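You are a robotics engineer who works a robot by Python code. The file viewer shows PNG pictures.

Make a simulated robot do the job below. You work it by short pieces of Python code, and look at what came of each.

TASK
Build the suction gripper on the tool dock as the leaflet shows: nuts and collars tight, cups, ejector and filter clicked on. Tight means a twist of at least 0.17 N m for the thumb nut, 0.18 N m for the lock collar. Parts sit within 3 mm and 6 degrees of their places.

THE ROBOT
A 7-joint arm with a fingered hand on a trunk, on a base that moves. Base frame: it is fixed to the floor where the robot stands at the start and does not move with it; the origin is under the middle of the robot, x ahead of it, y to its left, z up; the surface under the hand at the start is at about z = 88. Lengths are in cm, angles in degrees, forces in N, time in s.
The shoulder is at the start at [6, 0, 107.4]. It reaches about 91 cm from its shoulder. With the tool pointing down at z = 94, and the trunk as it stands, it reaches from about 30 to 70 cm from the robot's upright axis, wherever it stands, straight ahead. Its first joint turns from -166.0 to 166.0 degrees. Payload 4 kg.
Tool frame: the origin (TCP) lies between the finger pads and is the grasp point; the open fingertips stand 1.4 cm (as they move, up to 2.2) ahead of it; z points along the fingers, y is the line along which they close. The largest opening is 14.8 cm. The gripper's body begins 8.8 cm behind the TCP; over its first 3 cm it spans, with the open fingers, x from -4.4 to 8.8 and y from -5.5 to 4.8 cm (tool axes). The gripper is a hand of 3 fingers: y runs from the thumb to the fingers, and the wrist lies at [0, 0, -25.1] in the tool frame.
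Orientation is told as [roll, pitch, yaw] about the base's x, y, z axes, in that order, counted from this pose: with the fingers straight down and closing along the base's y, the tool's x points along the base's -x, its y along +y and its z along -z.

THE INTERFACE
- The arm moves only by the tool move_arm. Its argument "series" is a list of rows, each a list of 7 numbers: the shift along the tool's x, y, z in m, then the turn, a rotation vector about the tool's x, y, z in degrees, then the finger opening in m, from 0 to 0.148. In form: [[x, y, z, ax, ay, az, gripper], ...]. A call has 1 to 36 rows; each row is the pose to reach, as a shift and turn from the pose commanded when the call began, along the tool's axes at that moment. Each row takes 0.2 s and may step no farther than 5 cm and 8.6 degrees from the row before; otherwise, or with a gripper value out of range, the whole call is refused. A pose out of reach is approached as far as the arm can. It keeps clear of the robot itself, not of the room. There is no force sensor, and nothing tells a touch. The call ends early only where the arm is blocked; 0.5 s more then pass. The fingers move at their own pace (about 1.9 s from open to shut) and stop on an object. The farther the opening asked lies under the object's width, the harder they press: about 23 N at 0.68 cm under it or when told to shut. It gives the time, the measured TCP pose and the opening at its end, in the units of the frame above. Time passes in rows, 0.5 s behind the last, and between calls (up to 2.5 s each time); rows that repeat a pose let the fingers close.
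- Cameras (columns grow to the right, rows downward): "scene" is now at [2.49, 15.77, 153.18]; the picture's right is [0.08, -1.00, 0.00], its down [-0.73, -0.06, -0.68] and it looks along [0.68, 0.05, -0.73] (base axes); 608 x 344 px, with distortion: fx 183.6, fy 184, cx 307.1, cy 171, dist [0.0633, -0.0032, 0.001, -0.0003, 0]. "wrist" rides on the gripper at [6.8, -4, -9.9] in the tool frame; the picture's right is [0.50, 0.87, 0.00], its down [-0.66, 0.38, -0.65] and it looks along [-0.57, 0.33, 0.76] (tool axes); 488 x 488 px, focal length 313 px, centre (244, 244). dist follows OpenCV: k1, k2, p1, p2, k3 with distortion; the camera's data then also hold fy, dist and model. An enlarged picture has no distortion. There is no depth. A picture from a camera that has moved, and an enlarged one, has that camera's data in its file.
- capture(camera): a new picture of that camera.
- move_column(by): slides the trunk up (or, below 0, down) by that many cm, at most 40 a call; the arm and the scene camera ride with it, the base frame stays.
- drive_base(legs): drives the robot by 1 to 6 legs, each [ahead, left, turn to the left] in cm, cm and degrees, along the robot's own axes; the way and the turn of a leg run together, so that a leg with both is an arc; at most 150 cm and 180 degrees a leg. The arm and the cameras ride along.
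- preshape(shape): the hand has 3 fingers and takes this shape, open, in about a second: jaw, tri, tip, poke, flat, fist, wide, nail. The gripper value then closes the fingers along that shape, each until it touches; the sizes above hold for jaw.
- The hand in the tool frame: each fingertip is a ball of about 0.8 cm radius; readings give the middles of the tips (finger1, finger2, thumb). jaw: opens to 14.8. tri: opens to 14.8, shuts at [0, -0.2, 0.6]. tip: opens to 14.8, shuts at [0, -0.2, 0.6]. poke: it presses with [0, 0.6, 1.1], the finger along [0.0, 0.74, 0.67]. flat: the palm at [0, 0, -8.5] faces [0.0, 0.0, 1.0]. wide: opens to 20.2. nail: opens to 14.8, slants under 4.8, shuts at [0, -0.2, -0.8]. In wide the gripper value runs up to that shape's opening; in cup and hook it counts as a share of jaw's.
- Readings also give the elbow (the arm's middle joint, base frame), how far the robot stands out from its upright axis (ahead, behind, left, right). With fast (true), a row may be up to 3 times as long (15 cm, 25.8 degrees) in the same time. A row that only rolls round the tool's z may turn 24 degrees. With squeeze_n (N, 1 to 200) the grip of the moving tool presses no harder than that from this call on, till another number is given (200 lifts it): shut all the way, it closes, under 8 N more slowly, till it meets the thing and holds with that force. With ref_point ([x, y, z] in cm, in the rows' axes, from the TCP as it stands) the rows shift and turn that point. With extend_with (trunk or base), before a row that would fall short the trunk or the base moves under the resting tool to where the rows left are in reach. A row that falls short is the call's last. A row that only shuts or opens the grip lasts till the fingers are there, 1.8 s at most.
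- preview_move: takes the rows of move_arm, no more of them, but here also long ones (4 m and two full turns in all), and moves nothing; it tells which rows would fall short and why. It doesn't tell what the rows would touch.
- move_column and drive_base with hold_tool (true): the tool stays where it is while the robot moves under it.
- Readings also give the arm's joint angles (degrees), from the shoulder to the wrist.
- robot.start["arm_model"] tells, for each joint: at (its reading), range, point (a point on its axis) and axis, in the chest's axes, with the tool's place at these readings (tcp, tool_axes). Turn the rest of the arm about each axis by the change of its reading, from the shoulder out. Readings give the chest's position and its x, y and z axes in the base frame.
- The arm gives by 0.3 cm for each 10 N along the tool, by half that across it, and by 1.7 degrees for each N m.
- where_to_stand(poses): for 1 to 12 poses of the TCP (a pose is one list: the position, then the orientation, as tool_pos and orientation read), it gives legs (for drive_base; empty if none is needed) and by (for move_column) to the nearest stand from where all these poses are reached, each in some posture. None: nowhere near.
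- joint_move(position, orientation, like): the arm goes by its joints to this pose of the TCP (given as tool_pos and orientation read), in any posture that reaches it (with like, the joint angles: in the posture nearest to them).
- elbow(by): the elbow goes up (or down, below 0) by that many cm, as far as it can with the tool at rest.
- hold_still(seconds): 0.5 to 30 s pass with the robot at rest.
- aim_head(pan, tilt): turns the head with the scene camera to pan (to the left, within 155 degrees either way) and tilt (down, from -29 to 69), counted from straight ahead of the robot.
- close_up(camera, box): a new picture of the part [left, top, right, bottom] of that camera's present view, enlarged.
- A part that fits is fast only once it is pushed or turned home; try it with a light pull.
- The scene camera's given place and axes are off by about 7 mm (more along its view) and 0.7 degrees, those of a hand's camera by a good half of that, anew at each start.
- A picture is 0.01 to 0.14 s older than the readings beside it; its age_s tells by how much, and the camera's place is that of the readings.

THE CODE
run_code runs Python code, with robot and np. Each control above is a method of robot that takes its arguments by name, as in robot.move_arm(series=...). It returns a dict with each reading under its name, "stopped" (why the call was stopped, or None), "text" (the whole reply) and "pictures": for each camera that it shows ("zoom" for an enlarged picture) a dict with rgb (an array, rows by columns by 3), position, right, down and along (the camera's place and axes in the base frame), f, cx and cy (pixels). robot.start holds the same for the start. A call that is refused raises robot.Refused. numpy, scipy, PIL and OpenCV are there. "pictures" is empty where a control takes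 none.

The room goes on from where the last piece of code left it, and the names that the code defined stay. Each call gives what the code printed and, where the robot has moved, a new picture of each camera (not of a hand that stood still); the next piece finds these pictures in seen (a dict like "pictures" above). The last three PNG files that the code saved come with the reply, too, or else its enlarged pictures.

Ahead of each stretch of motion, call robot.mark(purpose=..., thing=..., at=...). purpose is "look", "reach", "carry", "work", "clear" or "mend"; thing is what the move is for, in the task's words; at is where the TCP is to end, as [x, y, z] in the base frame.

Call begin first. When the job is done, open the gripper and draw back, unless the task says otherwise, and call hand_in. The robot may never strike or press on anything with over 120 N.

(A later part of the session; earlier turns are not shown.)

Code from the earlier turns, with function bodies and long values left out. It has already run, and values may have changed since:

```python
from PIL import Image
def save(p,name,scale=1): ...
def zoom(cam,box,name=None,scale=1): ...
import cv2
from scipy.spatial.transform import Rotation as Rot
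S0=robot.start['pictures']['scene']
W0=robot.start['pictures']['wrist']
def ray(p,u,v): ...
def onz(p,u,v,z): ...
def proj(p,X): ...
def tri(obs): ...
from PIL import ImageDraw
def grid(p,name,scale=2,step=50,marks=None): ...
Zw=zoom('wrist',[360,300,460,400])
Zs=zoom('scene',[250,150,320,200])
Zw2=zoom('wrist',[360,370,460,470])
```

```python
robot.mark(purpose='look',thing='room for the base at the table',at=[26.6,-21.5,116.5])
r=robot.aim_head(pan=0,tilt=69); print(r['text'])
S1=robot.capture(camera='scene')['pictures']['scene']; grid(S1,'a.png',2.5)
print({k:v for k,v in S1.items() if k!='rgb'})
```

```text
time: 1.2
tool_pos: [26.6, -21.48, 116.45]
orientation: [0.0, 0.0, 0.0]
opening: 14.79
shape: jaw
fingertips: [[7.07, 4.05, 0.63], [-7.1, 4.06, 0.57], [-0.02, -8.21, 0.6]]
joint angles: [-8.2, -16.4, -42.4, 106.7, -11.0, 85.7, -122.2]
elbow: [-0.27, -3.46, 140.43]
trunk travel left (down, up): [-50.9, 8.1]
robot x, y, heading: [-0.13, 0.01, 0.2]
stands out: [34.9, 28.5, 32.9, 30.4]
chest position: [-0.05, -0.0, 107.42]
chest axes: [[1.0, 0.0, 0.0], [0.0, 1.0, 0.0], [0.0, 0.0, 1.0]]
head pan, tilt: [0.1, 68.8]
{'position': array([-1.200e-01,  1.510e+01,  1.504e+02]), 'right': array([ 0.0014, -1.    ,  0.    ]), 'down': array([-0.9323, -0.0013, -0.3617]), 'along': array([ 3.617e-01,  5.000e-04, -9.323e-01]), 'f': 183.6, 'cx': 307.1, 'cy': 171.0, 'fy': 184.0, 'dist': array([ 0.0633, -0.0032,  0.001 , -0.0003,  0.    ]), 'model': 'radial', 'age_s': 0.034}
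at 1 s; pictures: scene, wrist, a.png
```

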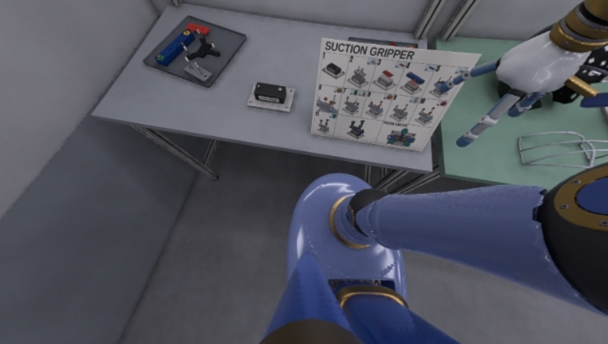

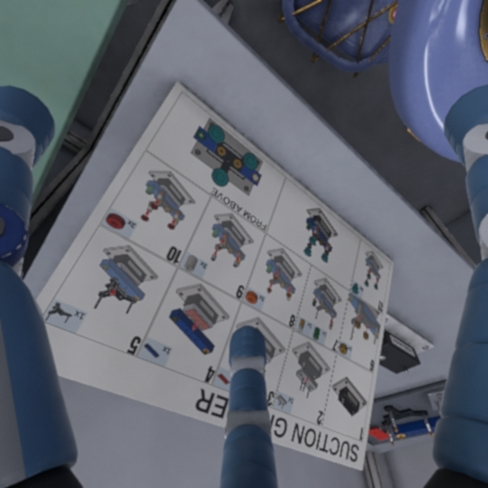

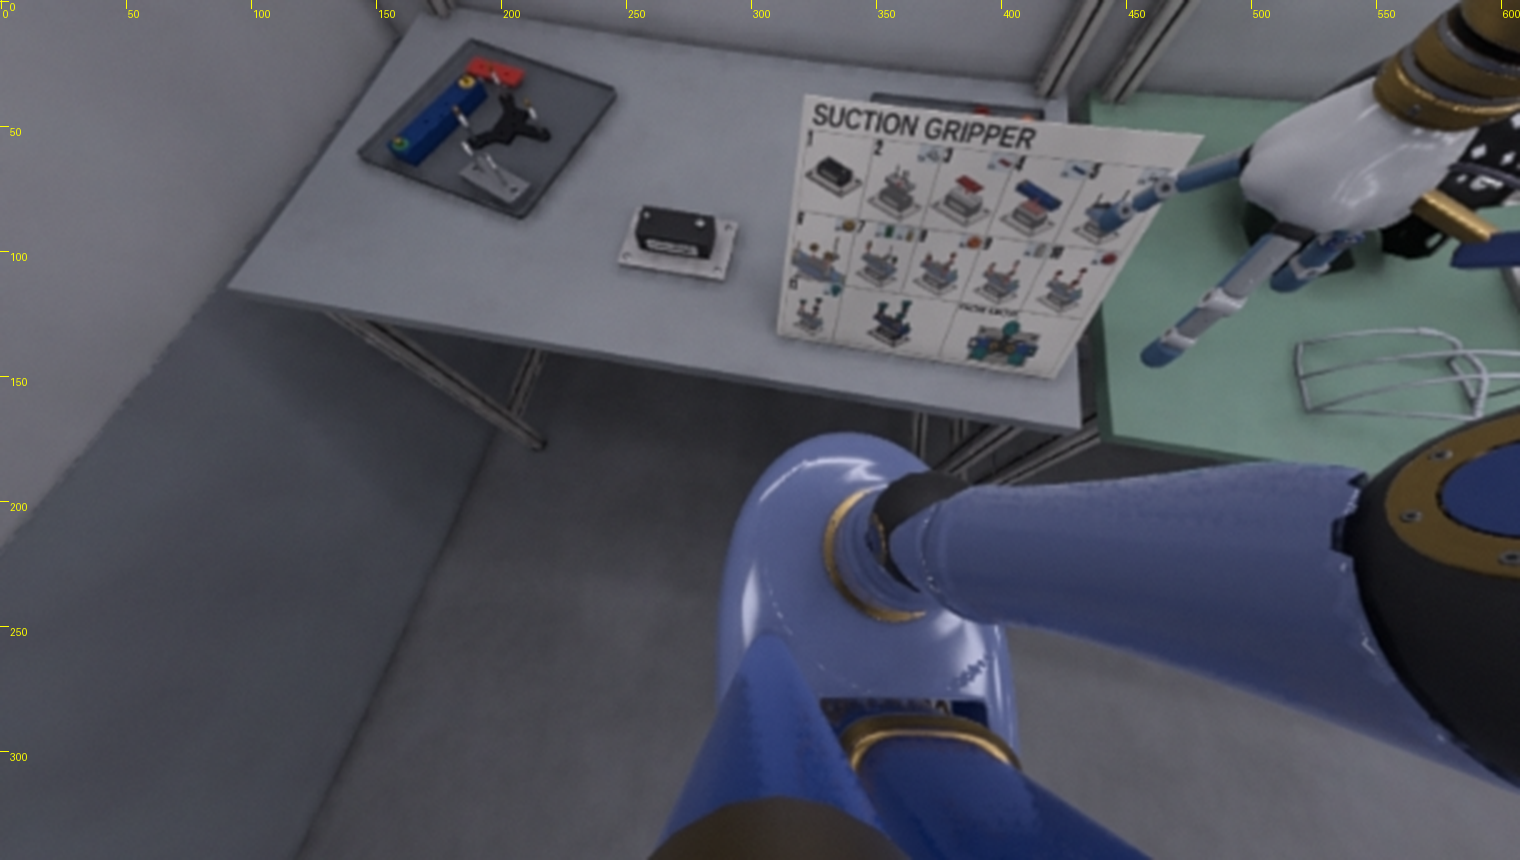

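```python
Z=zoom('wrist',[270,0,488,218]); grid(Z,'a.png',2)
Z1=zoom('scene',[260,150,440,300]); grid(Z1,'b.png',2)
for z in (91,86,80):
    print(z,[onz(S1,u,v,z).round(1).tolist() for u,v in [(340,172),(305,190),(288,260),(405,280),(365,280)]])
print('leg L foot',onz(S1,215,178,0), 'wall',onz(S1,197,175,0),onz(S1,118,343,0))
for n,(u,v) in dict(FL=(91,114.5),FR=(432,171),BR=(428,37),BL=(168,3)).items(): print(n,onz(S1,u,v,88).round(1))
```

```text
91 [[22.6, 3.8, 91.0], [16.1, 15.8, 91.0], [-4.5, 20.6, 91.0], [-9.0, -11.7, 91.0], [-9.2, -0.9, 91.0]]
86 [[24.5, 2.8, 86.0], [17.5, 15.9, 86.0], [-4.9, 21.1, 86.0], [-9.7, -14.0, 86.0], [-10.0, -2.3, 86.0]]
80 [[26.8, 1.7, 80.0], [19.2, 16.0, 80.0], [-5.4, 21.6, 80.0], [-10.6, -16.7, 80.0], [-10.9, -3.9, 80.0]]
leg L foot [51.77226467 93.69972113  0.        ] wall [ 54.50477856 109.06964025   0.        ] [-52.6934616  128.94696977   0.        ]
FL [47.1 97.5 88. ]
FR [ 24.2 -29.2  88. ]
BR [ 92.3 -42.2  88. ]
BL [115.5  86.   88. ]
at 1 s; pictures: a.png, b.png
```

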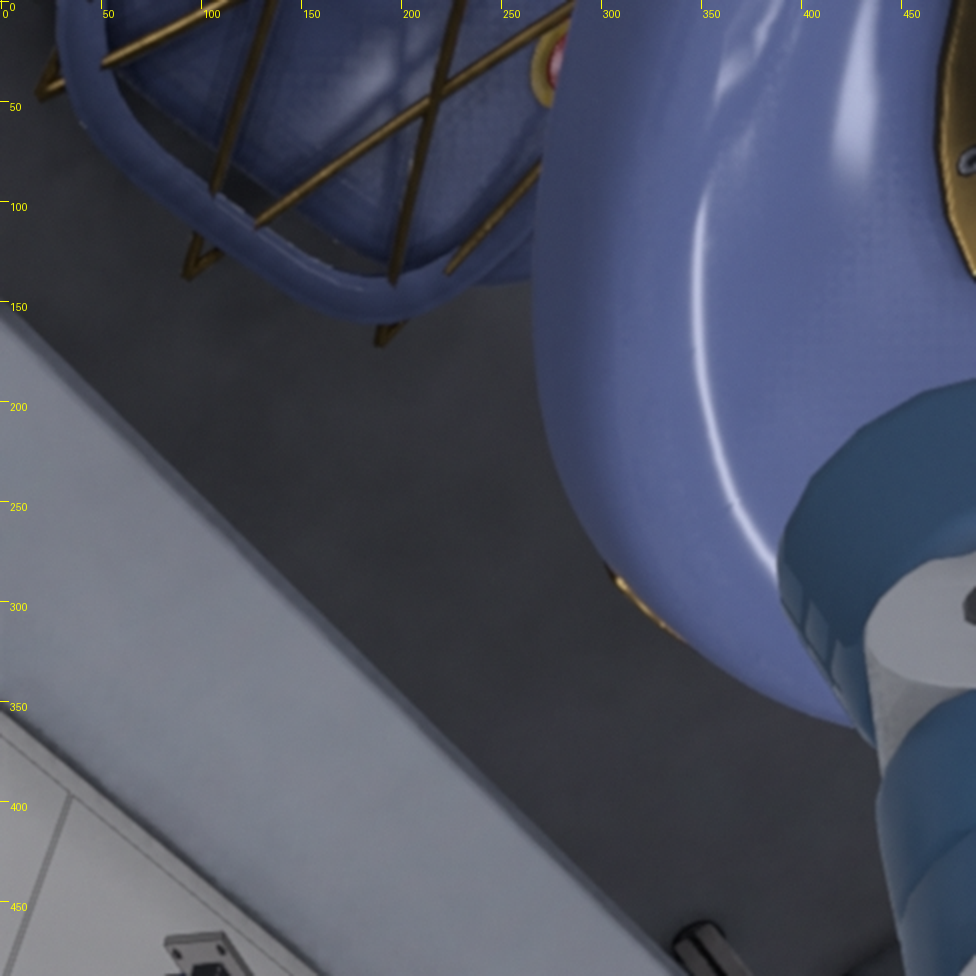

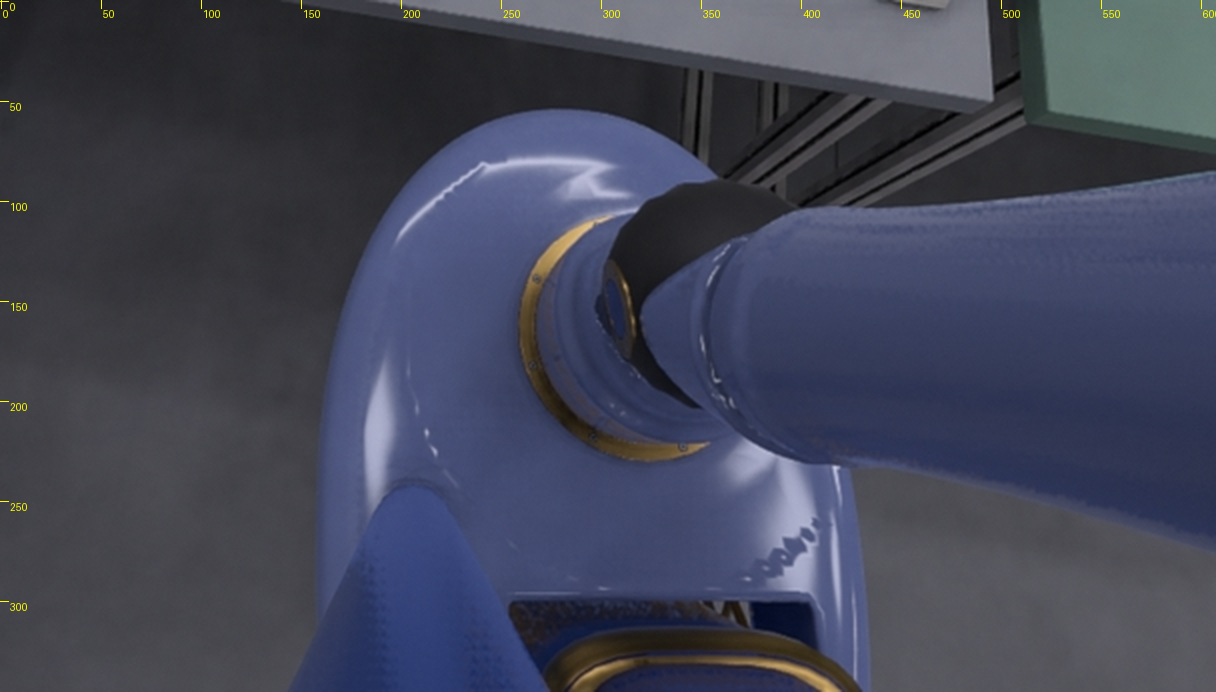

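```python
from scipy.optimize import least_squares
pts1=[(305,107.5),(280,118),(265,138),(259,163),(262,188),(275,210),(298,225),(325,230.5),(345,226)]
ptsw=[(474,5),(469,40),(467.5,75),(472,110),(485,135)]
def f(q):
    z,r=q
    return [np.hypot(*(onz(Z1,u,v,z)[:2]-[5.9,0]))-r for u,v in pts1]+[np.hypot(*(onz(Z,u,v,z)[:2]-[5.9,0]))-r for u,v in ptsw]
s=least_squares(f,[88,8]); print(s.x,s.fun.round(2))
# shelf silhouette
sil1=[(280,54),(240,62),(205,90),(178,135),(163,190),(157,270),(325,62),(355,85),(425,240),(435,330)]
silw=[(288,3),(272,70),(265,150),(275,220),(300,278),(345,322),(420,362)]
for z in (86,82,78,74):
    print(z,[onz(Z1,u,v,z)[:2].round(1).tolist() for u,v in sil1]); print('   ',[onz(Z,u,v,z)[:2].round(1).tolist() for u,v in silw])
AM=robot.start['arm_model']
q0=np.array(AM['at']); PT=np.array(AM['point']); AX=np.array(AM['axis']); AX/=np.linalg.norm(AX,axis=1)[:,None]
RNG=np.array(AM['range']); TCP0=np.array(AM['tcp']); R0=np.array(AM['tool_axes']).T
def fk(q,full=False):
    R=np.eye(3);t=np.zeros(3);pts=[];axs=[]
    for i in range(7):
        pts.append(R@PT[i]+t); axs.append(R@AX[i])
        Ri=Rot.from_rotvec(AX[i]*np.radians(q[i]-q0[i])).as_matrix()
        t=t+R@(PT[i]-Ri@PT[i]); R=R@Ri
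    if full: return R@TCP0+t,R@R0,np.array(pts),np.array(axs)
    return R@TCP0+t,R@R0
print(fk(np.zeros(7),True)[2].round(2), fk(np.zeros(7))[0])
for e in (2,10,20,30,40,50): 
    P=fk([0,0,0,e,0,0,0],True)[2]; print(e,np.linalg.norm(P[5]-P[1]))
```

```text
[91.76904894  7.98081867] [ 0.41  0.5   0.35  0.27  0.31  0.14 -0.34 -0.64 -0.83  0.1   0.01 -0.04
 -0.06 -0.2 ]
86 [[24.1, 3.5], [22.8, 9.9], [18.2, 15.3], [11.4, 19.3], [3.7, 21.2], [-6.4, 21.6], [22.8, -3.4], [19.1, -7.7], [-2.7, -14.5], [-13.2, -13.9]]
    [[13.7, -10.6], [15.9, -9.3], [18.5, -6.9], [20.6, -3.9], [22.2, -0.2], [22.6, 4.2], [22.1, 10.3]]
82 [[25.6, 2.8], [24.2, 9.5], [19.4, 15.3], [12.1, 19.5], [3.9, 21.6], [-6.8, 22.0], [24.2, -4.6], [20.3, -9.1], [-2.9, -16.3], [-14.0, -15.7]]
    [[13.1, -9.1], [15.5, -7.7], [18.4, -5.1], [20.7, -1.8], [22.4, 2.2], [22.9, 7.1], [22.3, 13.9]]
78 [[27.2, 2.1], [25.6, 9.2], [20.5, 15.4], [12.8, 19.8], [4.1, 22.0], [-7.2, 22.4], [25.7, -5.8], [21.5, -10.5], [-3.1, -18.2], [-14.8, -17.5]]
    [[12.5, -7.6], [15.1, -6.1], [18.2, -3.3], [20.8, 0.3], [22.6, 4.7], [23.2, 10.0], [22.5, 17.4]]
74 [[28.7, 1.4], [27.1, 8.9], [21.7, 15.4], [13.5, 20.1], [4.4, 22.3], [-7.6, 22.8], [27.1, -6.9], [22.6, -11.9], [-3.2, -20.0], [-15.6, -19.3]]
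    [[11.9, -6.2], [14.7, -4.5], [18.1, -1.5], [20.9, 2.5], [22.9, 7.2], [23.5, 12.9], [22.7, 20.9]]
[[ 6.000e+00  0.000e+00 -1.617e+01]
 [ 6.000e+00  0.000e+00  2.000e-02]
 [ 6.000e+00 -0.000e+00  1.012e+01]
 [ 9.650e+00 -0.000e+00  3.368e+01]
 [ 6.000e+00 -0.000e+00  4.402e+01]
 [ 6.000e+00 -1.000e-02  6.602e+01]
 [ 6.000e+00 -1.000e-02  7.302e+01]] [ 6.00279983e+00 -1.25369880e-02  9.10863131e+01]
2 66.11379285092735
10 66.3821321040282
20 66.2629393596403
30 65.63964418312034
40 64.51699596697617
50 62.90354965206823
at 1 s; pictures: none, as the robot has not moved
```

```python
TH=np.radians(-10.05); EU=np.array([np.cos(TH),np.sin(TH),0]); EV=np.array([-np.sin(TH),np.cos(TH),0])
def uv(P): P=np.array(P,float); return np.array([P[:2]@EU[:2],P[:2]@EV[:2]]+([P[2]] if len(P)>2 else []))
def xy(u,v,z=0): return u*EU+v*EV+np.array([0,0,z])
for z in (45,30,15):
    print(z,[onz(Z,u,v,z)[:2].round(1).tolist() for u,v in [(20,48),(40,62),(94,138),(150,155),(190,172),(230,145),(265,140)]])
A_tray=zoom('scene',[140,10,250,90]); A_dock=zoom('scene',[235,70,305,120]); grid(A_tray,'a.png',2)
Zl=zoom('scene',[110,105,250,190]); grid(Zl,'b.png',2)
Zl=zoom('scene',[355,150,455,205]); grid(Zl,'c.png',2)
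```

```text
45 [[22.7, -15.1], [22.6, -12.8], [25.2, -4.3], [23.5, 1.7], [22.6, 6.4], [18.7, 8.3], [16.5, 11.0]]
30 [[23.2, -13.2], [23.2, -10.5], [26.1, -0.4], [24.2, 6.7], [23.1, 12.3], [18.5, 14.4], [16.0, 17.7]]
15 [[23.8, -11.3], [23.7, -8.1], [27.1, 3.5], [24.9, 11.7], [23.7, 18.2], [18.3, 20.6], [15.4, 24.4]]
at 1 s; pictures: a.png, b.png, c.png
```

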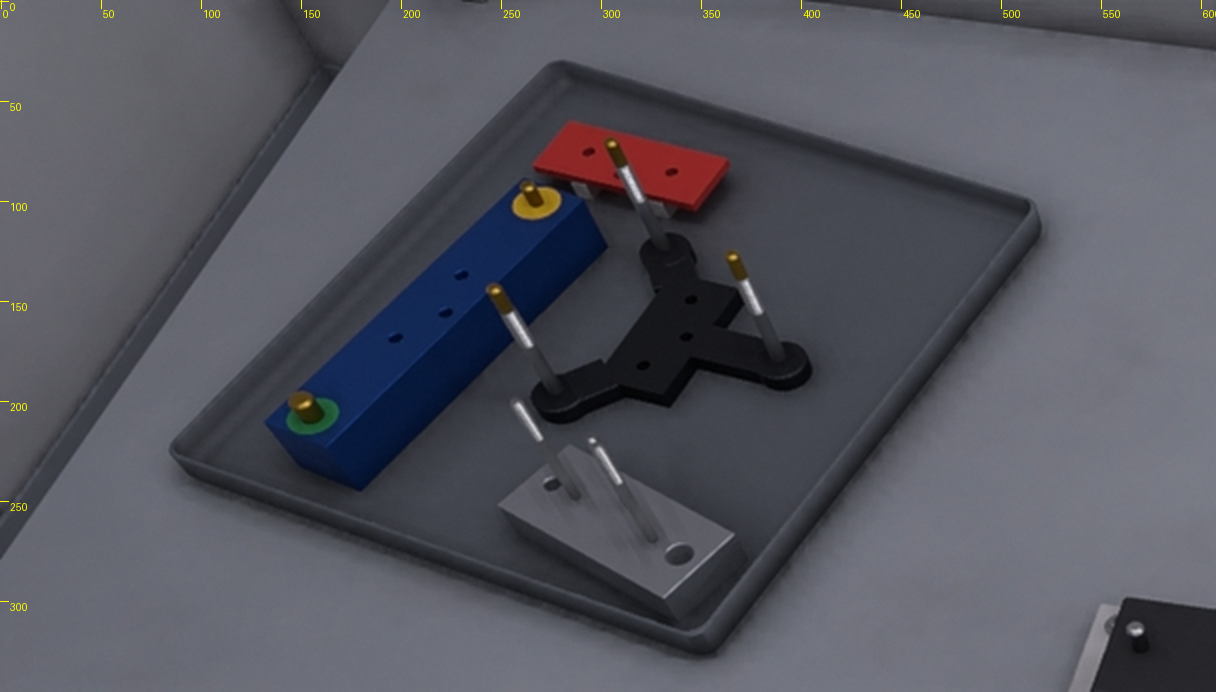

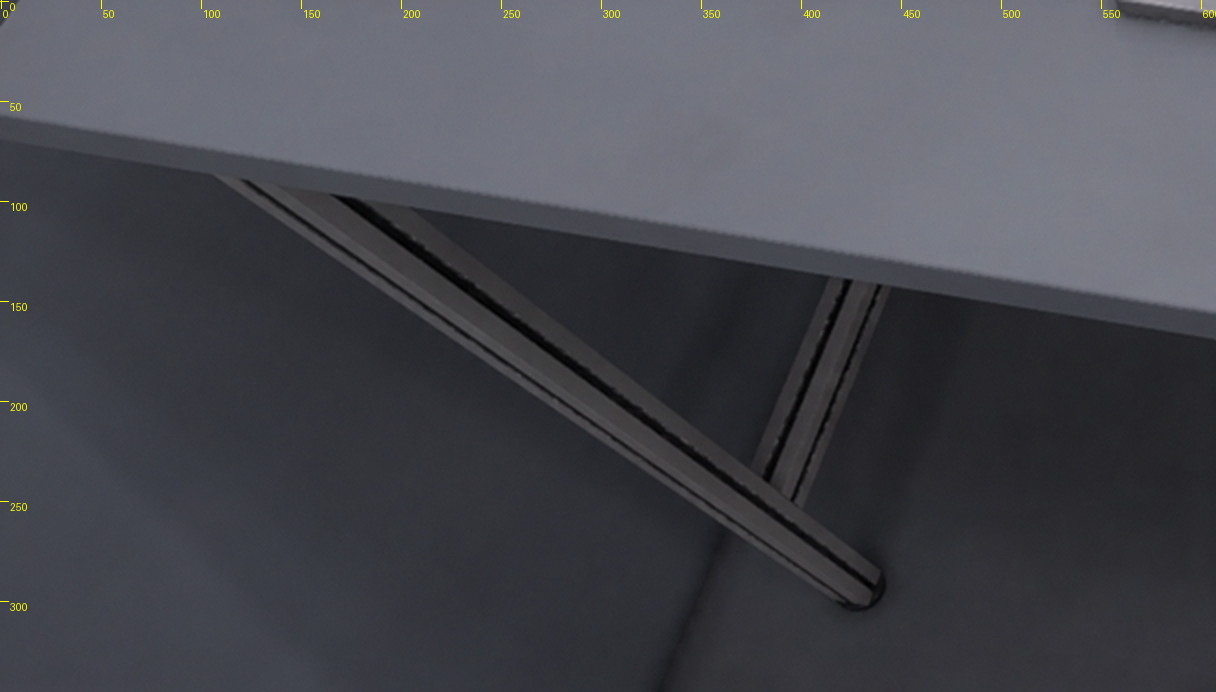

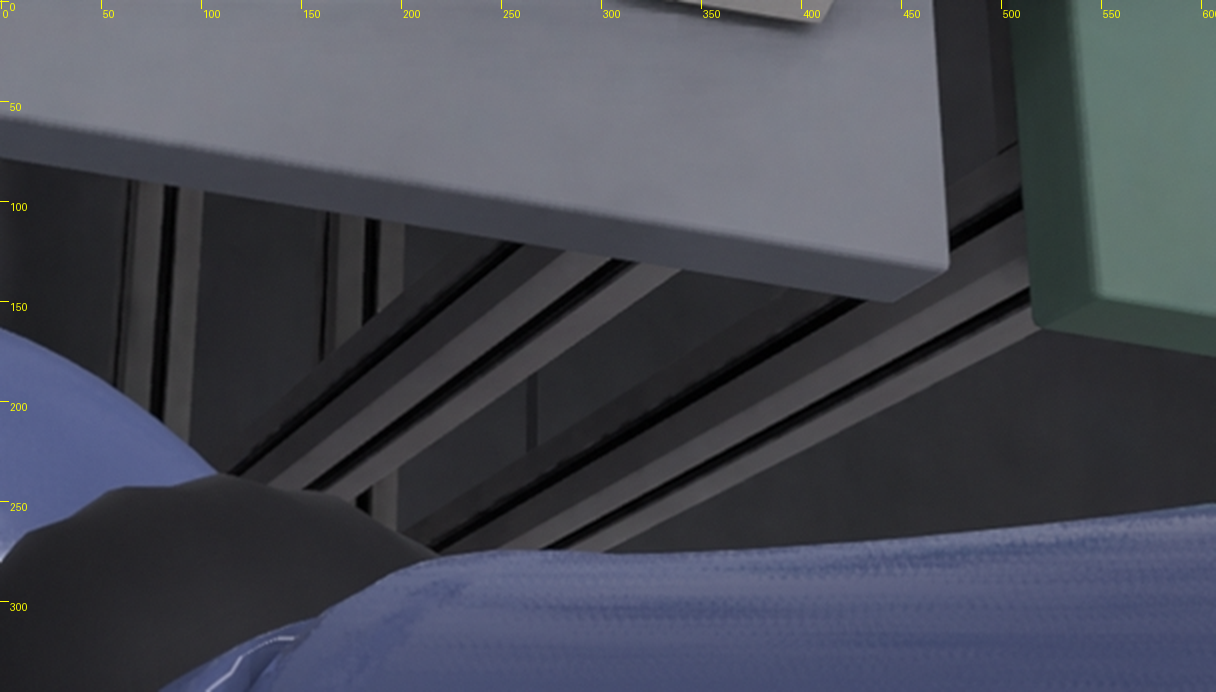

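```python
robot.mark(purpose='reach',thing='adapter plate',at=list(xy(26.6,52.5,116.5).round(1)))
r=robot.drive_base(legs=[[6.5,74,-10.25]]); print(r['text'])
r=robot.aim_head(pan=-30,tilt=47); print(uv(r['robot x, y, heading'][:2]))
S2=robot.capture(camera='scene')['pictures']['scene']; grid(S2,'a.png',2.5)
```

```text
time: 6.1
tool_pos: [35.85, 47.84, 116.47]
orientation: [0.0, 0.0, -10.3]
opening: 14.79
shape: jaw
fingertips: [[7.07, 4.05, 0.63], [-7.1, 4.06, 0.57], [-0.02, -8.21, 0.6]]
joint angles: [-8.2, -16.4, -42.4, 106.7, -11.0, 85.6, -122.2]
elbow: [12.25, 70.44, 140.04]
trunk travel left (down, up): [-50.9, 8.1]
robot x, y, heading: [13.33, 73.7, -10.4]
stands out: [34.9, 30.1, 32.9, 30.5]
chest position: [13.39, 73.5, 107.28]
chest axes: [[0.9838, -0.1791, 0.0], [0.1791, 0.9838, 0.0004], [-0.0001, -0.0003, 1.0]]
head pan, tilt: [0.1, 68.8]
[ 0.26774842 74.87562762]
at 7 s; pictures: scene, wrist, a.png
```

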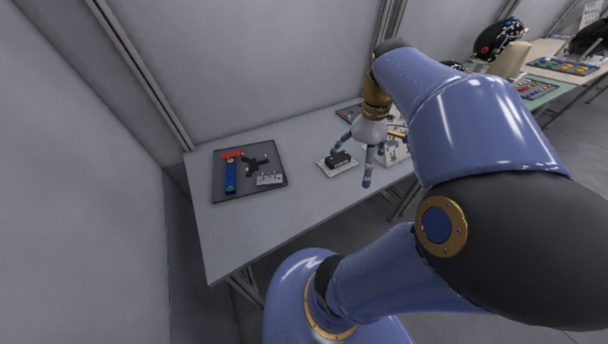

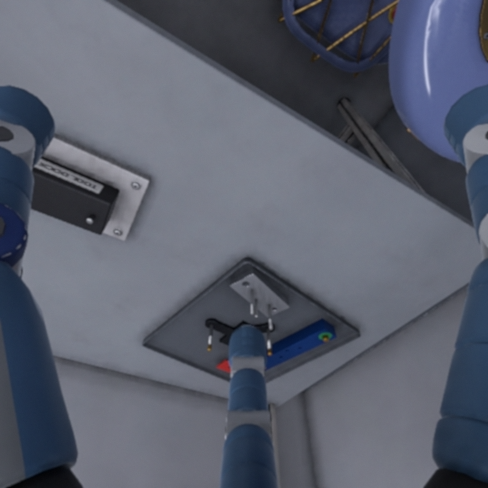

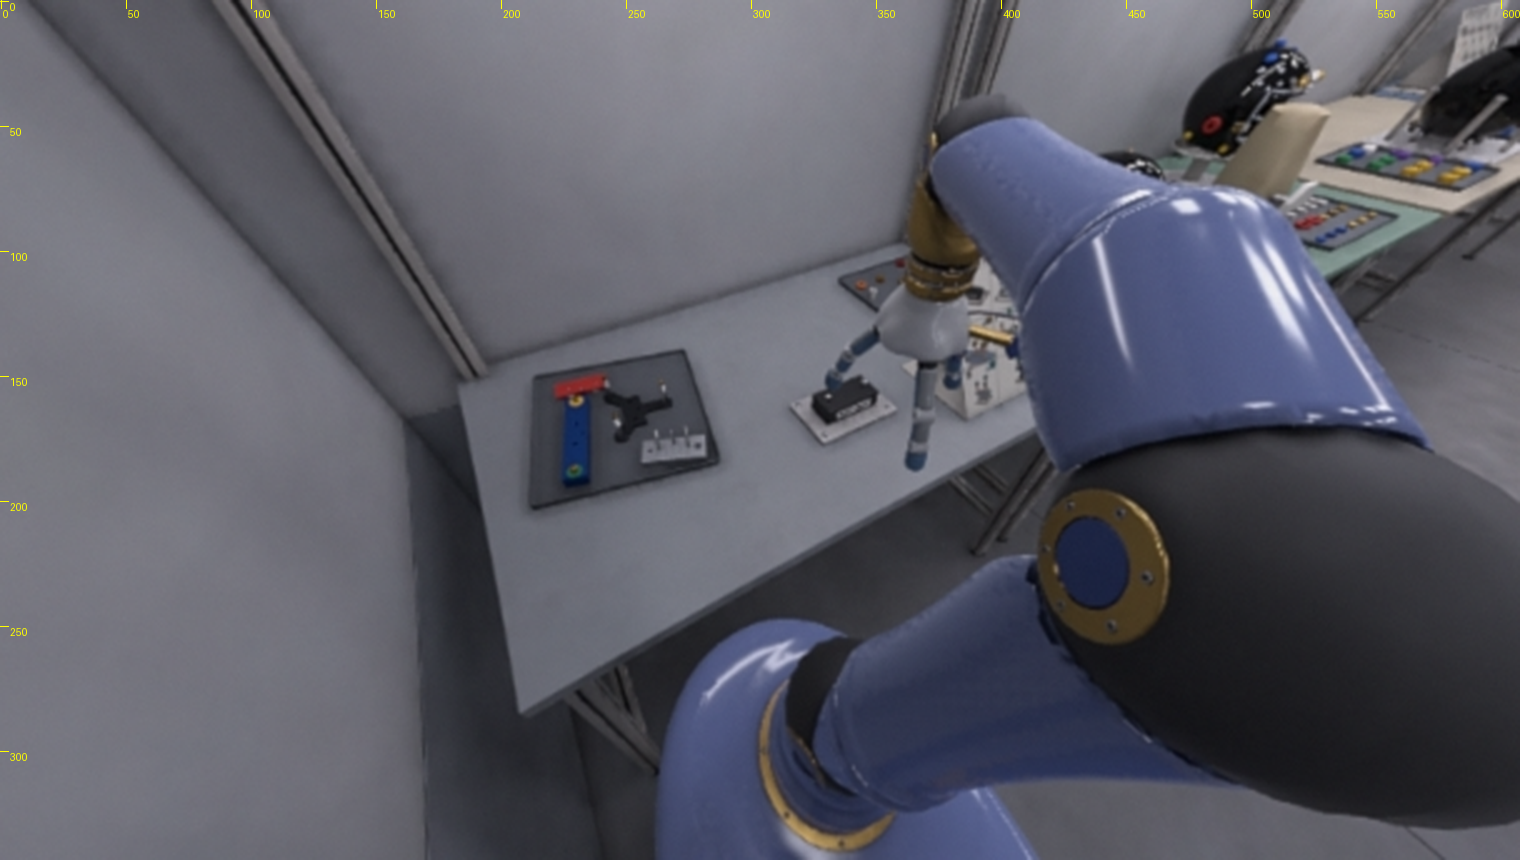

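```python
B_tray=zoom('scene',[200,135,310,207]); grid(B_tray,'a.png',2)
B_dock=zoom('scene',[305,140,375,182]); 
Zl=zoom('scene',[325,95,435,175]); grid(Zl,'b.png',2)
BW_tray=zoom('wrist',[195,250,345,400]); grid(BW_tray,'c.png',2)
BW_dock=zoom('wrist',[25,120,160,255])
```

```text
at 7 s; pictures: a.png, b.png, c.png
```

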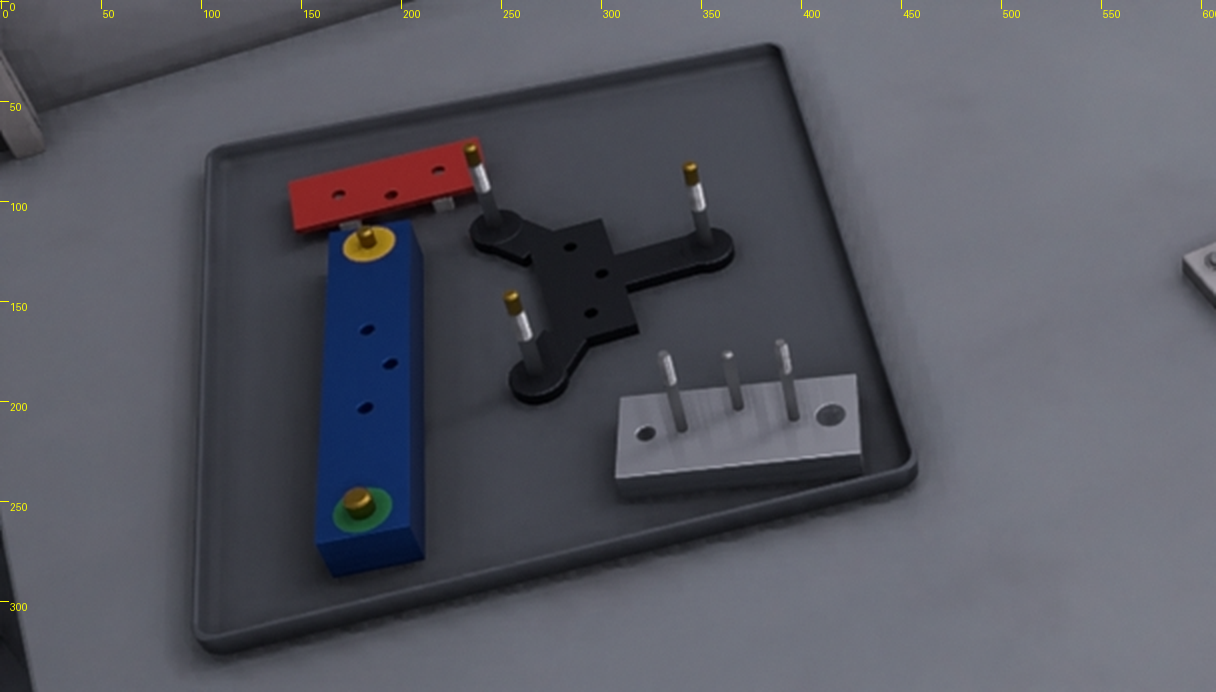

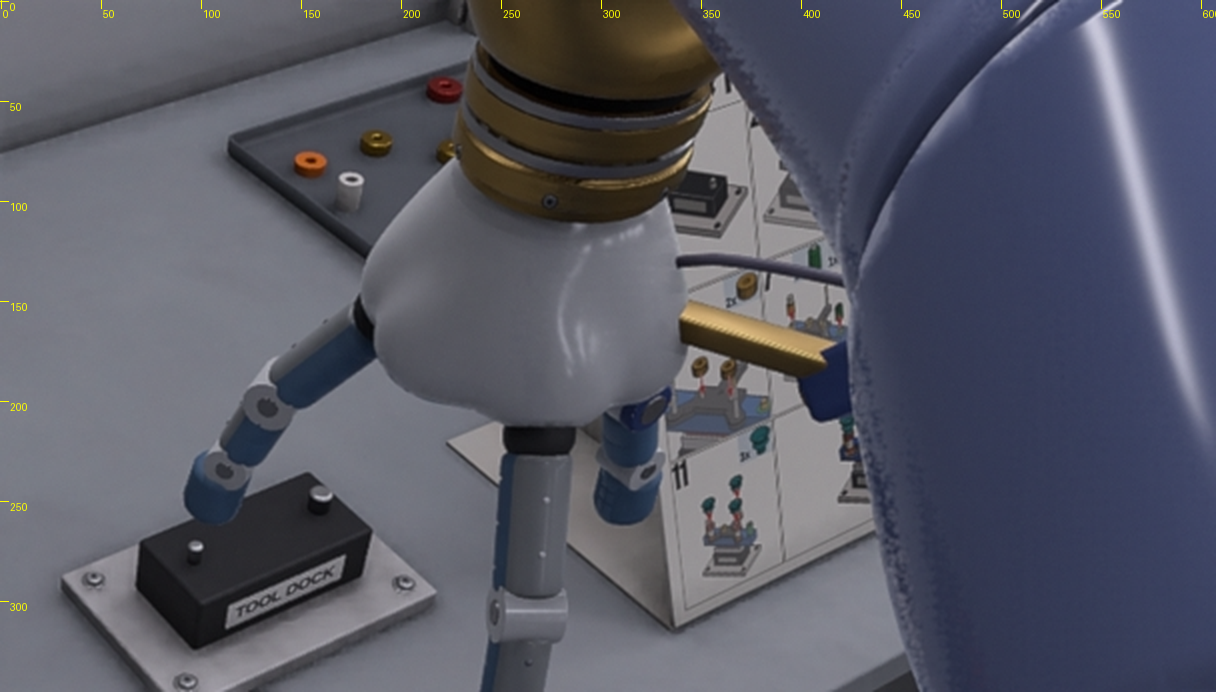

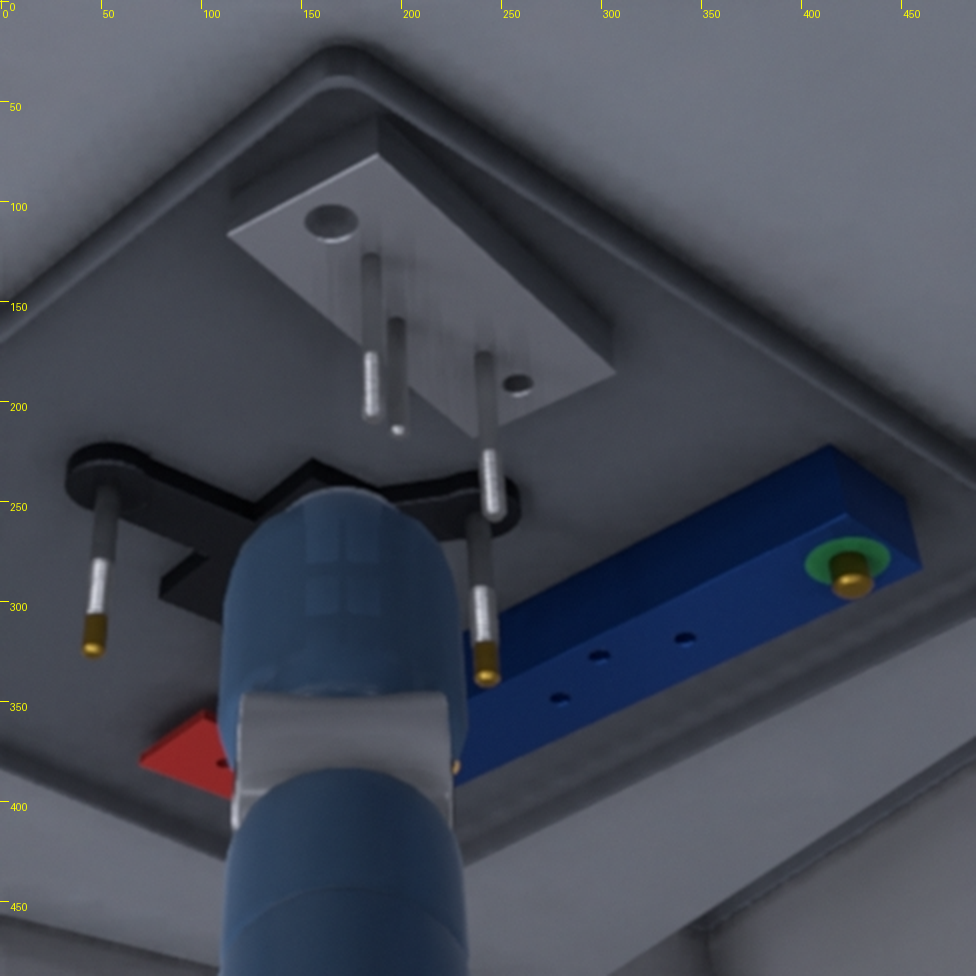

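```python
grid(A_dock,'a.png',2); grid(B_dock,'b.png',2); grid(BW_dock,'c.png',2)
for p in (W0,Zw,BW_dock,BW_tray): print({k:v for k,v in p.items() if k!='rgb'})
print(r['text'])
```

```text
{'position': array([ 19.78, -25.36, 126.47]), 'right': array([-4.996e-01,  8.663e-01,  4.000e-04]), 'down': array([0.6556, 0.3778, 0.6537]), 'along': array([ 0.5662,  0.3268, -0.7568]), 'f': 312.6, 'cx': 244.0, 'cy': 244.0, 'age_s': 0.02}
{'position': array([ 19.78, -25.36, 126.47]), 'right': array([-4.996e-01,  8.663e-01,  4.000e-04]), 'down': array([0.6556, 0.3778, 0.6537]), 'along': array([ 0.5662,  0.3268, -0.7568]), 'f': 1525.5, 'cx': -566.1, 'cy': -273.3, 'age_s': 0.02}
{'position': array([ 28.37,  45.08, 126.33]), 'right': array([-3.364e-01,  9.417e-01, -4.000e-04]), 'down': array([0.7127, 0.2549, 0.6535]), 'along': array([ 0.6155,  0.2195, -0.757 ]), 'f': 1130.0, 'cx': 791.6, 'cy': 448.2, 'age_s': 0.024}
{'position': array([ 28.37,  45.08, 126.33]), 'right': array([-3.364e-01,  9.417e-01, -4.000e-04]), 'down': array([0.7127, 0.2549, 0.6535]), 'along': array([ 0.6155,  0.2195, -0.757 ]), 'f': 1017.0, 'cx': 159.4, 'cy': -19.5, 'age_s': 0.024}
time: 7.5
tool_pos: [35.85, 47.86, 116.47]
orientation: [0.0, 0.0, -10.3]
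opening: 14.79
shape: jaw
fingertips: [[7.07, 4.05, 0.63], [-7.1, 4.06, 0.57], [-0.02, -8.21, 0.6]]
joint angles: [-8.2, -16.4, -42.4, 106.7, -11.0, 85.7, -122.2]
elbow: [12.15, 70.08, 140.52]
trunk travel left (down, up): [-50.9, 8.1]
robot x, y, heading: [13.33, 73.68, -10.4]
stands out: [34.9, 30.1, 30.6, 30.4]
chest position: [13.38, 73.51, 107.28]
chest axes: [[0.9838, -0.179, 0.0], [0.179, 0.9838, 0.0], [0.0, 0.0, 1.0]]
head pan, tilt: [-30.0, 46.9]
at 7 s; pictures: a.png, b.png, c.png
```

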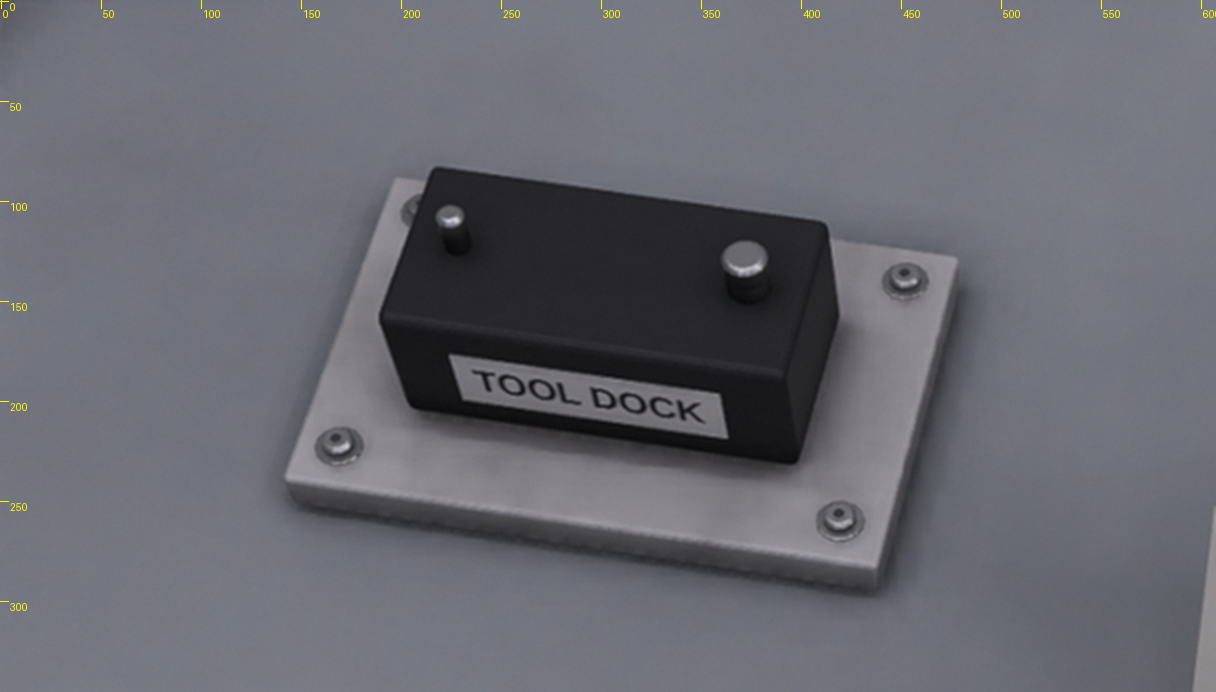

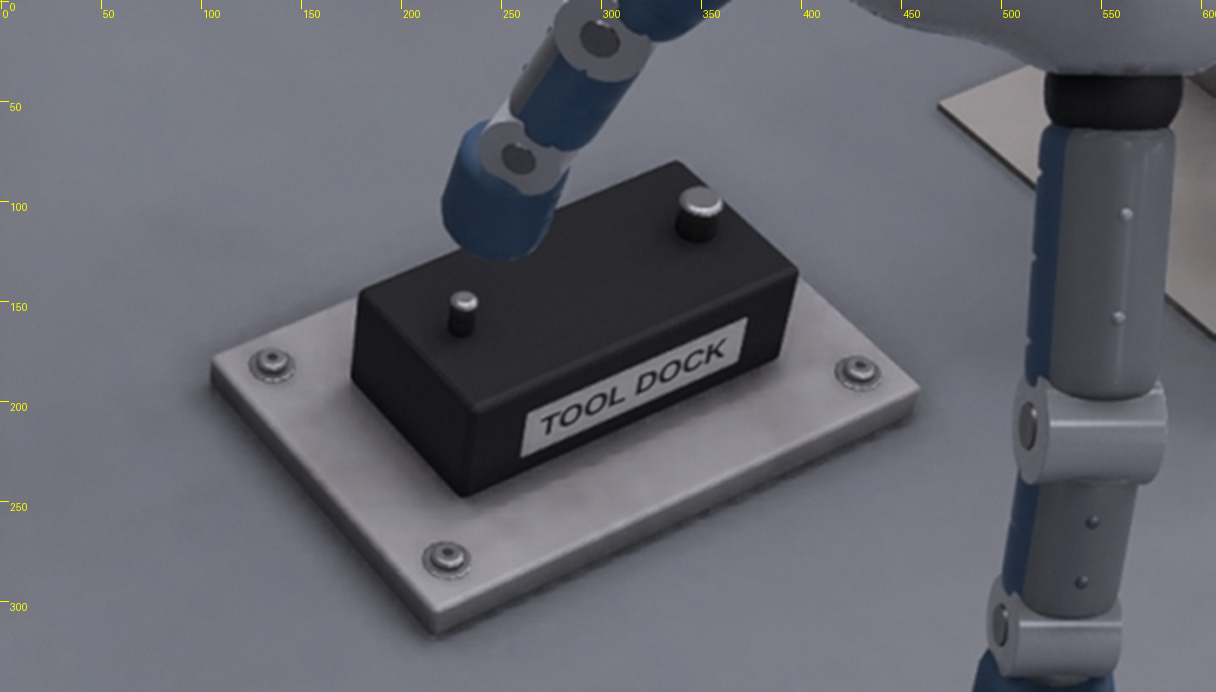

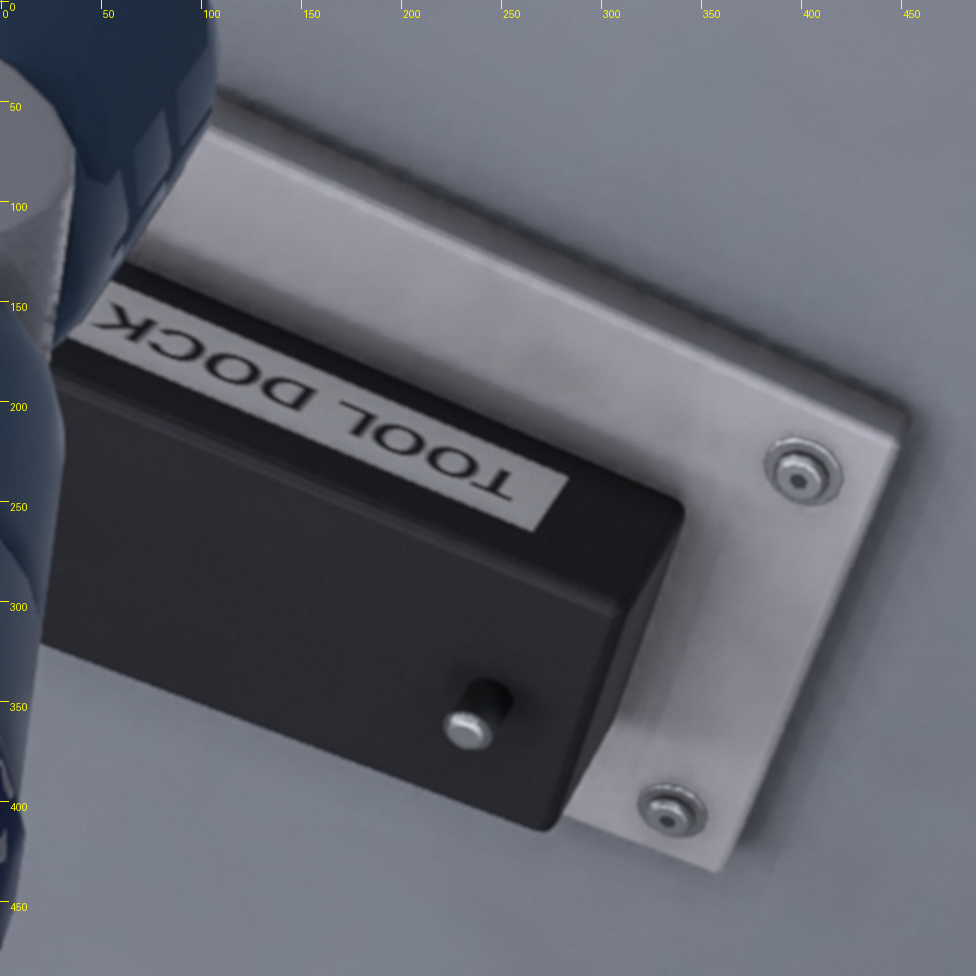

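```python
OBS=[]  # (point name, picture, u, v, sigma px, cam, station)
def add(p,cam,st,pts,sc=2,sig=0.8):
    for n,(X,Y) in pts.items(): OBS.append((n,p,X/sc-0.5,Y/sc-0.5,sig,cam,st))
add(Zs,'s','s0',dict(d_sp=(469,252),d_bp=(724,299),d_sFL=(339,429),d_sFR=(786,523),d_sBR=(864,317),d_lTL=(451,365),d_lBL=(457,401),d_lTR=(690,413),d_lBR=(692,450)))
add(Zw,'w','w0',dict(d_sp=(454,704),d_bp=(218,571),d_sFL=(646,475),d_lTL=(538,551),d_lBL=(508,476),d_lTR=(320,417),d_lBR=(289,338)))
add(A_dock,'s','s1',dict(d_sp=(450,215),d_bp=(744,257),d_sFL=(336,439),d_sFR=(839,514),d_sBR=(905,275),d_lTL=(449,354),d_lBL=(462,399),d_lTR=(721,394),d_lBR=(728,438)))
add(B_dock,'s','s2',dict(d_sp=(464,299),d_bp=(701,201),d_sFL=(447,552),d_sFR=(859,366),d_sBL=(272,358),d_lTL=(526,414),d_lBL=(521,457),d_lTR=(747,317),d_lBR=(738,361)))
add(BW_dock,'w','w2',dict(d_sp=(467,732),d_sFL=(798,481),d_sBL=(667,821),d_lTL=(533,531),d_lBL=(568,478)))
add(B_tray,'s','s2',dict(p_BL=(621,397),p_BR=(856,375),p_FR=(861,454),p_FL=(615,478),p_sh=(646,433),p_bh=(830,414),p_tL=(664,354),p_tP=(728,353),p_tR=(781,342),
   m_hY=(367,329),m_hP=(390,364),m_hG=(365,408),m_nG=(357,498),m_nY=(365,233),g_h1=(339,194),g_hP=(391,195),g_h2=(438,170),g_c1=(289,182),g_c2=(479,137),g_c4=(295,230),f_tA=(472,148),f_tB=(690,166),f_tC=(512,296),f_h1=(570,247),f_hP=(601,273),f_h2=(591,313),m_cGR=(410,526),m_cGL=(316,543),m_cYR=(411,221),m_cYL=(330,232)))
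add(BW_tray,'w','w2',dict(p_FR=(378,154),p_BR=(228,234),p_FL=(615,372),p_BL=(475,438),p_bh=(331,223),p_sh=(518,384),p_tR=(373,418),p_tP=(398,432),p_tL=(494,517),m_hG=(685,639),m_hP=(599,656),m_hY=(560,699),m_nG=(853,586),f_tB=(93,652),f_tC=(487,680),m_cGR=(846,513),m_cGL=(921,567)))
add(A_tray,'s','s1',dict(p_FL=(499,505),p_BL=(570,445),p_BR=(735,534),p_FR=(664,597),p_sh=(551,484),p_bh=(679,553),p_tL=(516,401),m_hY=(461,275),m_hP=(445,313),m_hG=(395,338),m_nG=(302,402),m_nY=(529,187),g_h1=(588,152),g_h2=(671,172),g_c1=(570,121),g_c2=(729,158),g_c3=(696,207),g_c4=(534,164),f_tA=(611,143),f_tB=(733,256),f_tC=(494,289),f_h1=(691,300),f_hP=(686,337),f_h2=(643,365),m_cGL=(266,421),m_cGR=(331,446)))
add(Zw2,'w','w0',dict(f_tB=(356,598),f_tA=(322,733),f_tC=(703,643),f_hP=(371,444),f_h2=(471,431),m_nY=(408,674),m_hY=(599,604),g_h2=(147,610),g_hP=(216,623),g_h1=(220,653),p_bh=(773,240),p_BR=(667,238),g_c3=(167,564),g_c2=(200,685)))
OBS=[o for o in OBS if not (o[0]=='g_c2' and o[6]=='w0')]
def camRT(p): return np.array([p['right'],p['down'],p['along']]).T, np.array(p['position'],float)
def orth(R): U,_,V=np.linalg.svd(R); return U@V
def corr(p,m,s=None):
    R,t=camRT(p); R=orth(R)
    t=t+R@m[:3]; R=R@Rot.from_rotvec(np.radians(m[3:])).as_matrix()
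    if s is not None:
        t=t+s[:3]; R=Rot.from_rotvec(np.radians(s[3:])).as_matrix()@R
    q=dict(p); q.update(position=t,right=R[:,0],down=R[:,1],along=R[:,2]); return q
def bundle(OBS,extra=None,sp=0.08,sr=0.08,verbose=True,m0=None):
    names=[n for n in dict.fromkeys(o[0] for o in OBS) if len({o[6] for o in OBS if o[0]==n})>1]
    ob=[o for o in OBS if o[0] in names]; sts=list(dict.fromkeys(o[6] for o in ob))
    X0=np.array([tri([(o[1],o[2],o[3]) for o in ob if o[0]==n])[0] for n in names])
    x0=np.r_[np.zeros(12+6*len(sts)),X0.ravel()]
    groups={}
    for o in ob: groups.setdefault(id(o[1]),[]).append(o)
    def un(x): return dict(s=x[:6],w=x[6:12]),{s:x[12+6*i:18+6*i] for i,s in enumerate(sts)},dict(zip(names,x[12+6*len(sts):].reshape(-1,3)))
    order=[o for g in groups.values() for o in g]
    def f(x):
        M,S,P=un(x); r=[]
        for g in groups.values():
            o=g[0]; q=corr(o[1],M[o[5]],S[o[6]])
            r.append(((proj(q,np.array([P[o[0]] for o in g]))-[[o[2],o[3]] for o in g])/np.array([[o[4]] for o in g])).ravel())
        r.append(M['s']/[.4,.4,.7,.5,.5,.5]); r.append(M['w']/[.25,.25,.4,.3,.3,.3])
        for s in sts: r.append(S[s]/([sp]*3+[sr]*3))
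        if extra: r.append(np.array(extra(P,M,S)))
        return np.concatenate(r)
    s=least_squares(f,x0,loss='soft_l1',f_scale=2)
    M,S,P=un(s.x)
    if verbose:
        e=s.fun[:2*len(order)].reshape(-1,2); print('rms',np.sqrt((e**2).mean()).round(2),[(o[0],o[6],x.round(1).tolist()) for o,x in zip(order,e) if np.abs(x).max()>2.5])
        print({k:v.round(2).tolist() for k,v in M.items()})
    return M,S,P
M,S,P=bundle(OBS)
for s in S: print(s,S[s].round(2))
for n in sorted(P): print(n,P[n].round(2),uv(P[n]).round(2))
```

```text
rms 0.36 []
{'s': [-0.19, 0.18, -0.59, 0.0, 0.18, -0.15], 'w': [-0.06, 0.04, 0.55, 0.11, -0.37, -0.01]}
s0 [-0.    0.01 -0.02  0.01  0.02 -0.  ]
w0 [ 0.03 -0.01 -0.02 -0.05  0.01  0.  ]
s1 [-0.03  0.01  0.01  0.    0.01 -0.  ]
s2 [ 0.01 -0.02  0.02 -0.03 -0.01  0.  ]
w2 [-0.01  0.01  0.01  0.03 -0.01 -0.02]
d_bp [56.   26.   94.31] [50.6  35.38 94.31]
d_lBL [54.4  34.71 90.44] [47.51 43.67 90.44]
d_lBR [53.06 26.8  90.38] [47.57 35.65 90.38]
d_lTL [54.47 34.7  92.15] [47.58 43.67 92.15]
d_lTR [53.07 26.79 92.18] [47.58 35.64 92.18]
d_sBL [62.61 36.87 89.72] [55.21 47.23 89.72]
d_sBR [59.32 21.88 90.3 ] [54.59 31.89 90.3 ]
d_sFL [53.55 38.49 89.72] [46.01 47.24 89.72]
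d_sFR [50.9  23.56 89.73] [46.   32.08 89.73]
d_sp [57.51 34.44 94.25] [50.61 43.95 94.25]
f_h1 [85.22 62.03 89.34] [73.09 75.95 89.34]
f_h2 [80.3  63.58 89.32] [67.97 76.62 89.32]
f_hP [82.46 61.77 89.32] [70.41 75.21 89.32]
f_tA [89.12 64.17 94.8 ] [76.56 78.73 94.8 ]
f_tB [80.74 56.46 94.84] [69.65 69.68 94.84]
f_tC [78.28 67.6  94.83] [65.28 80.22 94.83]
g_c1 [98.95 71.25 89.82] [85.   87.43 89.82]
g_c2 [95.78 61.73 89.87] [83.54 77.49 89.87]
g_c3 [92.06 63.   89.57] [79.65 78.1  89.57]
g_c4 [95.33 72.51 89.73] [81.22 88.03 89.73]
g_h1 [96.32 69.62 89.82] [82.7  85.37 89.82]
g_h2 [94.71 64.71 89.82] [81.96 80.25 89.82]
g_hP [94.47 67.52 89.8 ] [81.23 82.97 89.8 ]
m_cGL [73.91 80.25 91.02] [58.77 91.92 91.02]
m_cGR [72.21 76.71 90.99] [57.71 88.13 90.99]
m_hG [79.85 75.25 91.1 ] [65.49 88.03 91.1 ]
m_hP [81.71 73.14 91.09] [67.69 86.28 91.09]
m_hY [84.51 73.   91.14] [70.47 86.62 91.14]
m_nG [74.25 77.92 91.93] [59.51 89.68 91.93]
m_nY [90.04 70.3  91.99] [76.39 84.94 91.99]
p_BL [73.59 65.54 90.13] [61.02 77.38 90.13]
p_BR [67.62 56.11 90.11] [56.79 67.05 90.11]
p_FL [69.57 68.19 90.  ] [56.6  79.28 90.  ]
p_FR [63.46 58.77 90.1 ] [52.23 68.94 90.1 ]
p_bh [66.26 58.52 90.16] [55.03 69.18 90.16]
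p_sh [70.84 65.77 90.15] [58.28 77.12 90.15]
p_tL [69.96 64.31 95.38] [57.66 75.53 95.38]
p_tP [69.5  61.51 93.77] [57.7  72.69 93.77]
p_tR [67.15 59.92 95.35] [55.67 70.72 95.35]
at 7 s; pictures: none, as the robot has not moved
```

```python
c2=corr(S2,M['s'],S['s2']); c1=corr(S1,M['s'],S['s1'])
Ze=zoom('scene',[190,200,400,344]); grid(Ze,'a.png',2)
def Rtool(ori): return Rot.from_euler('xyz',ori,degrees=True).as_matrix()@np.diag([-1.,1,-1])
def ik(p,R,qi,w=0.02,qref=None):
    qref=qi if qref is None else qref
    def f(q):
        pp,RR=fk(q); return np.r_[pp-p,20*Rot.from_matrix(RR@R.T).as_rotvec(),w*np.radians(q-qref)]
    s=least_squares(f,np.clip(qi,RNG[:,0]+.1,RNG[:,1]-.1),bounds=(RNG[:,0],RNG[:,1])); return s.x,np.linalg.norm(s.fun[:6])
ch=np.array([15,78,95.3])
for n,p,phis in [('plate',(56.7,73.1,90.9),(-112,68)),('dock',(50.6,39.7,95),(-90,90)),('gasket',(82.3,82.8,90.2),(-98,82,-278)),('man',(68,87.3,90.8),(-196,-16,164)),('frame',(70.5,76.3,90.2),(-187,-7,173))]:
    for ph in phis:
        pl=np.array(p)-ch; az=np.degrees(np.arctan2(pl[1],pl[0]-6))
        best=None
        for q7 in (-120,0,120):
            q,e=ik(pl,Rtool([0,0,ph]),np.array([-az,30,0,70,0,80,q7]),0.2,np.array([-az,30,0,70,0,80,0]))
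            if best is None or e<best[1]: best=(q,e)
        print(n,ph,best[0].round(0),round(best[1],2))
```

```text
plate -112 [  7.   4.  -1. 115.   0.  61.  14.] 0.0
plate 68 [ -60.   54. -105.  115.   52.   86.  143.] 0.01
dock -90 [ 59.  23.   9.  83.  -4.  75. -50.] 0.0
dock 90 [ 35.  24. -24.  83.  10.  75. 120.] 0.01
gasket -98 [-5. 53. -2. 39.  1. 88. 12.] 0.01
gasket 82 [   3.   54.   23.   39.  -19.   89. -161.] 0.01
gasket -278 [   3.   54.   23.   39.  -19.   89. -161.] 0.01
man -196 [-29.  25. -23.  89.  10.  68. 109.] 0.01
man -16 [ -2.  24.  12.  89.  -5.  68. -59.] 0.0
man 164 [-29.  25. -23.  89.  10.  68. 109.] 0.01
frame -187 [-12.  27. -19.  86.   9.  69.  88.] 0.0
frame -7 [ 14.  27.  17.  86.  -8.  69. -79.] 0.0
frame 173 [-12.  27. -19.  86.   9.  69.  88.] 0.0
at 7 s; pictures: a.png
```

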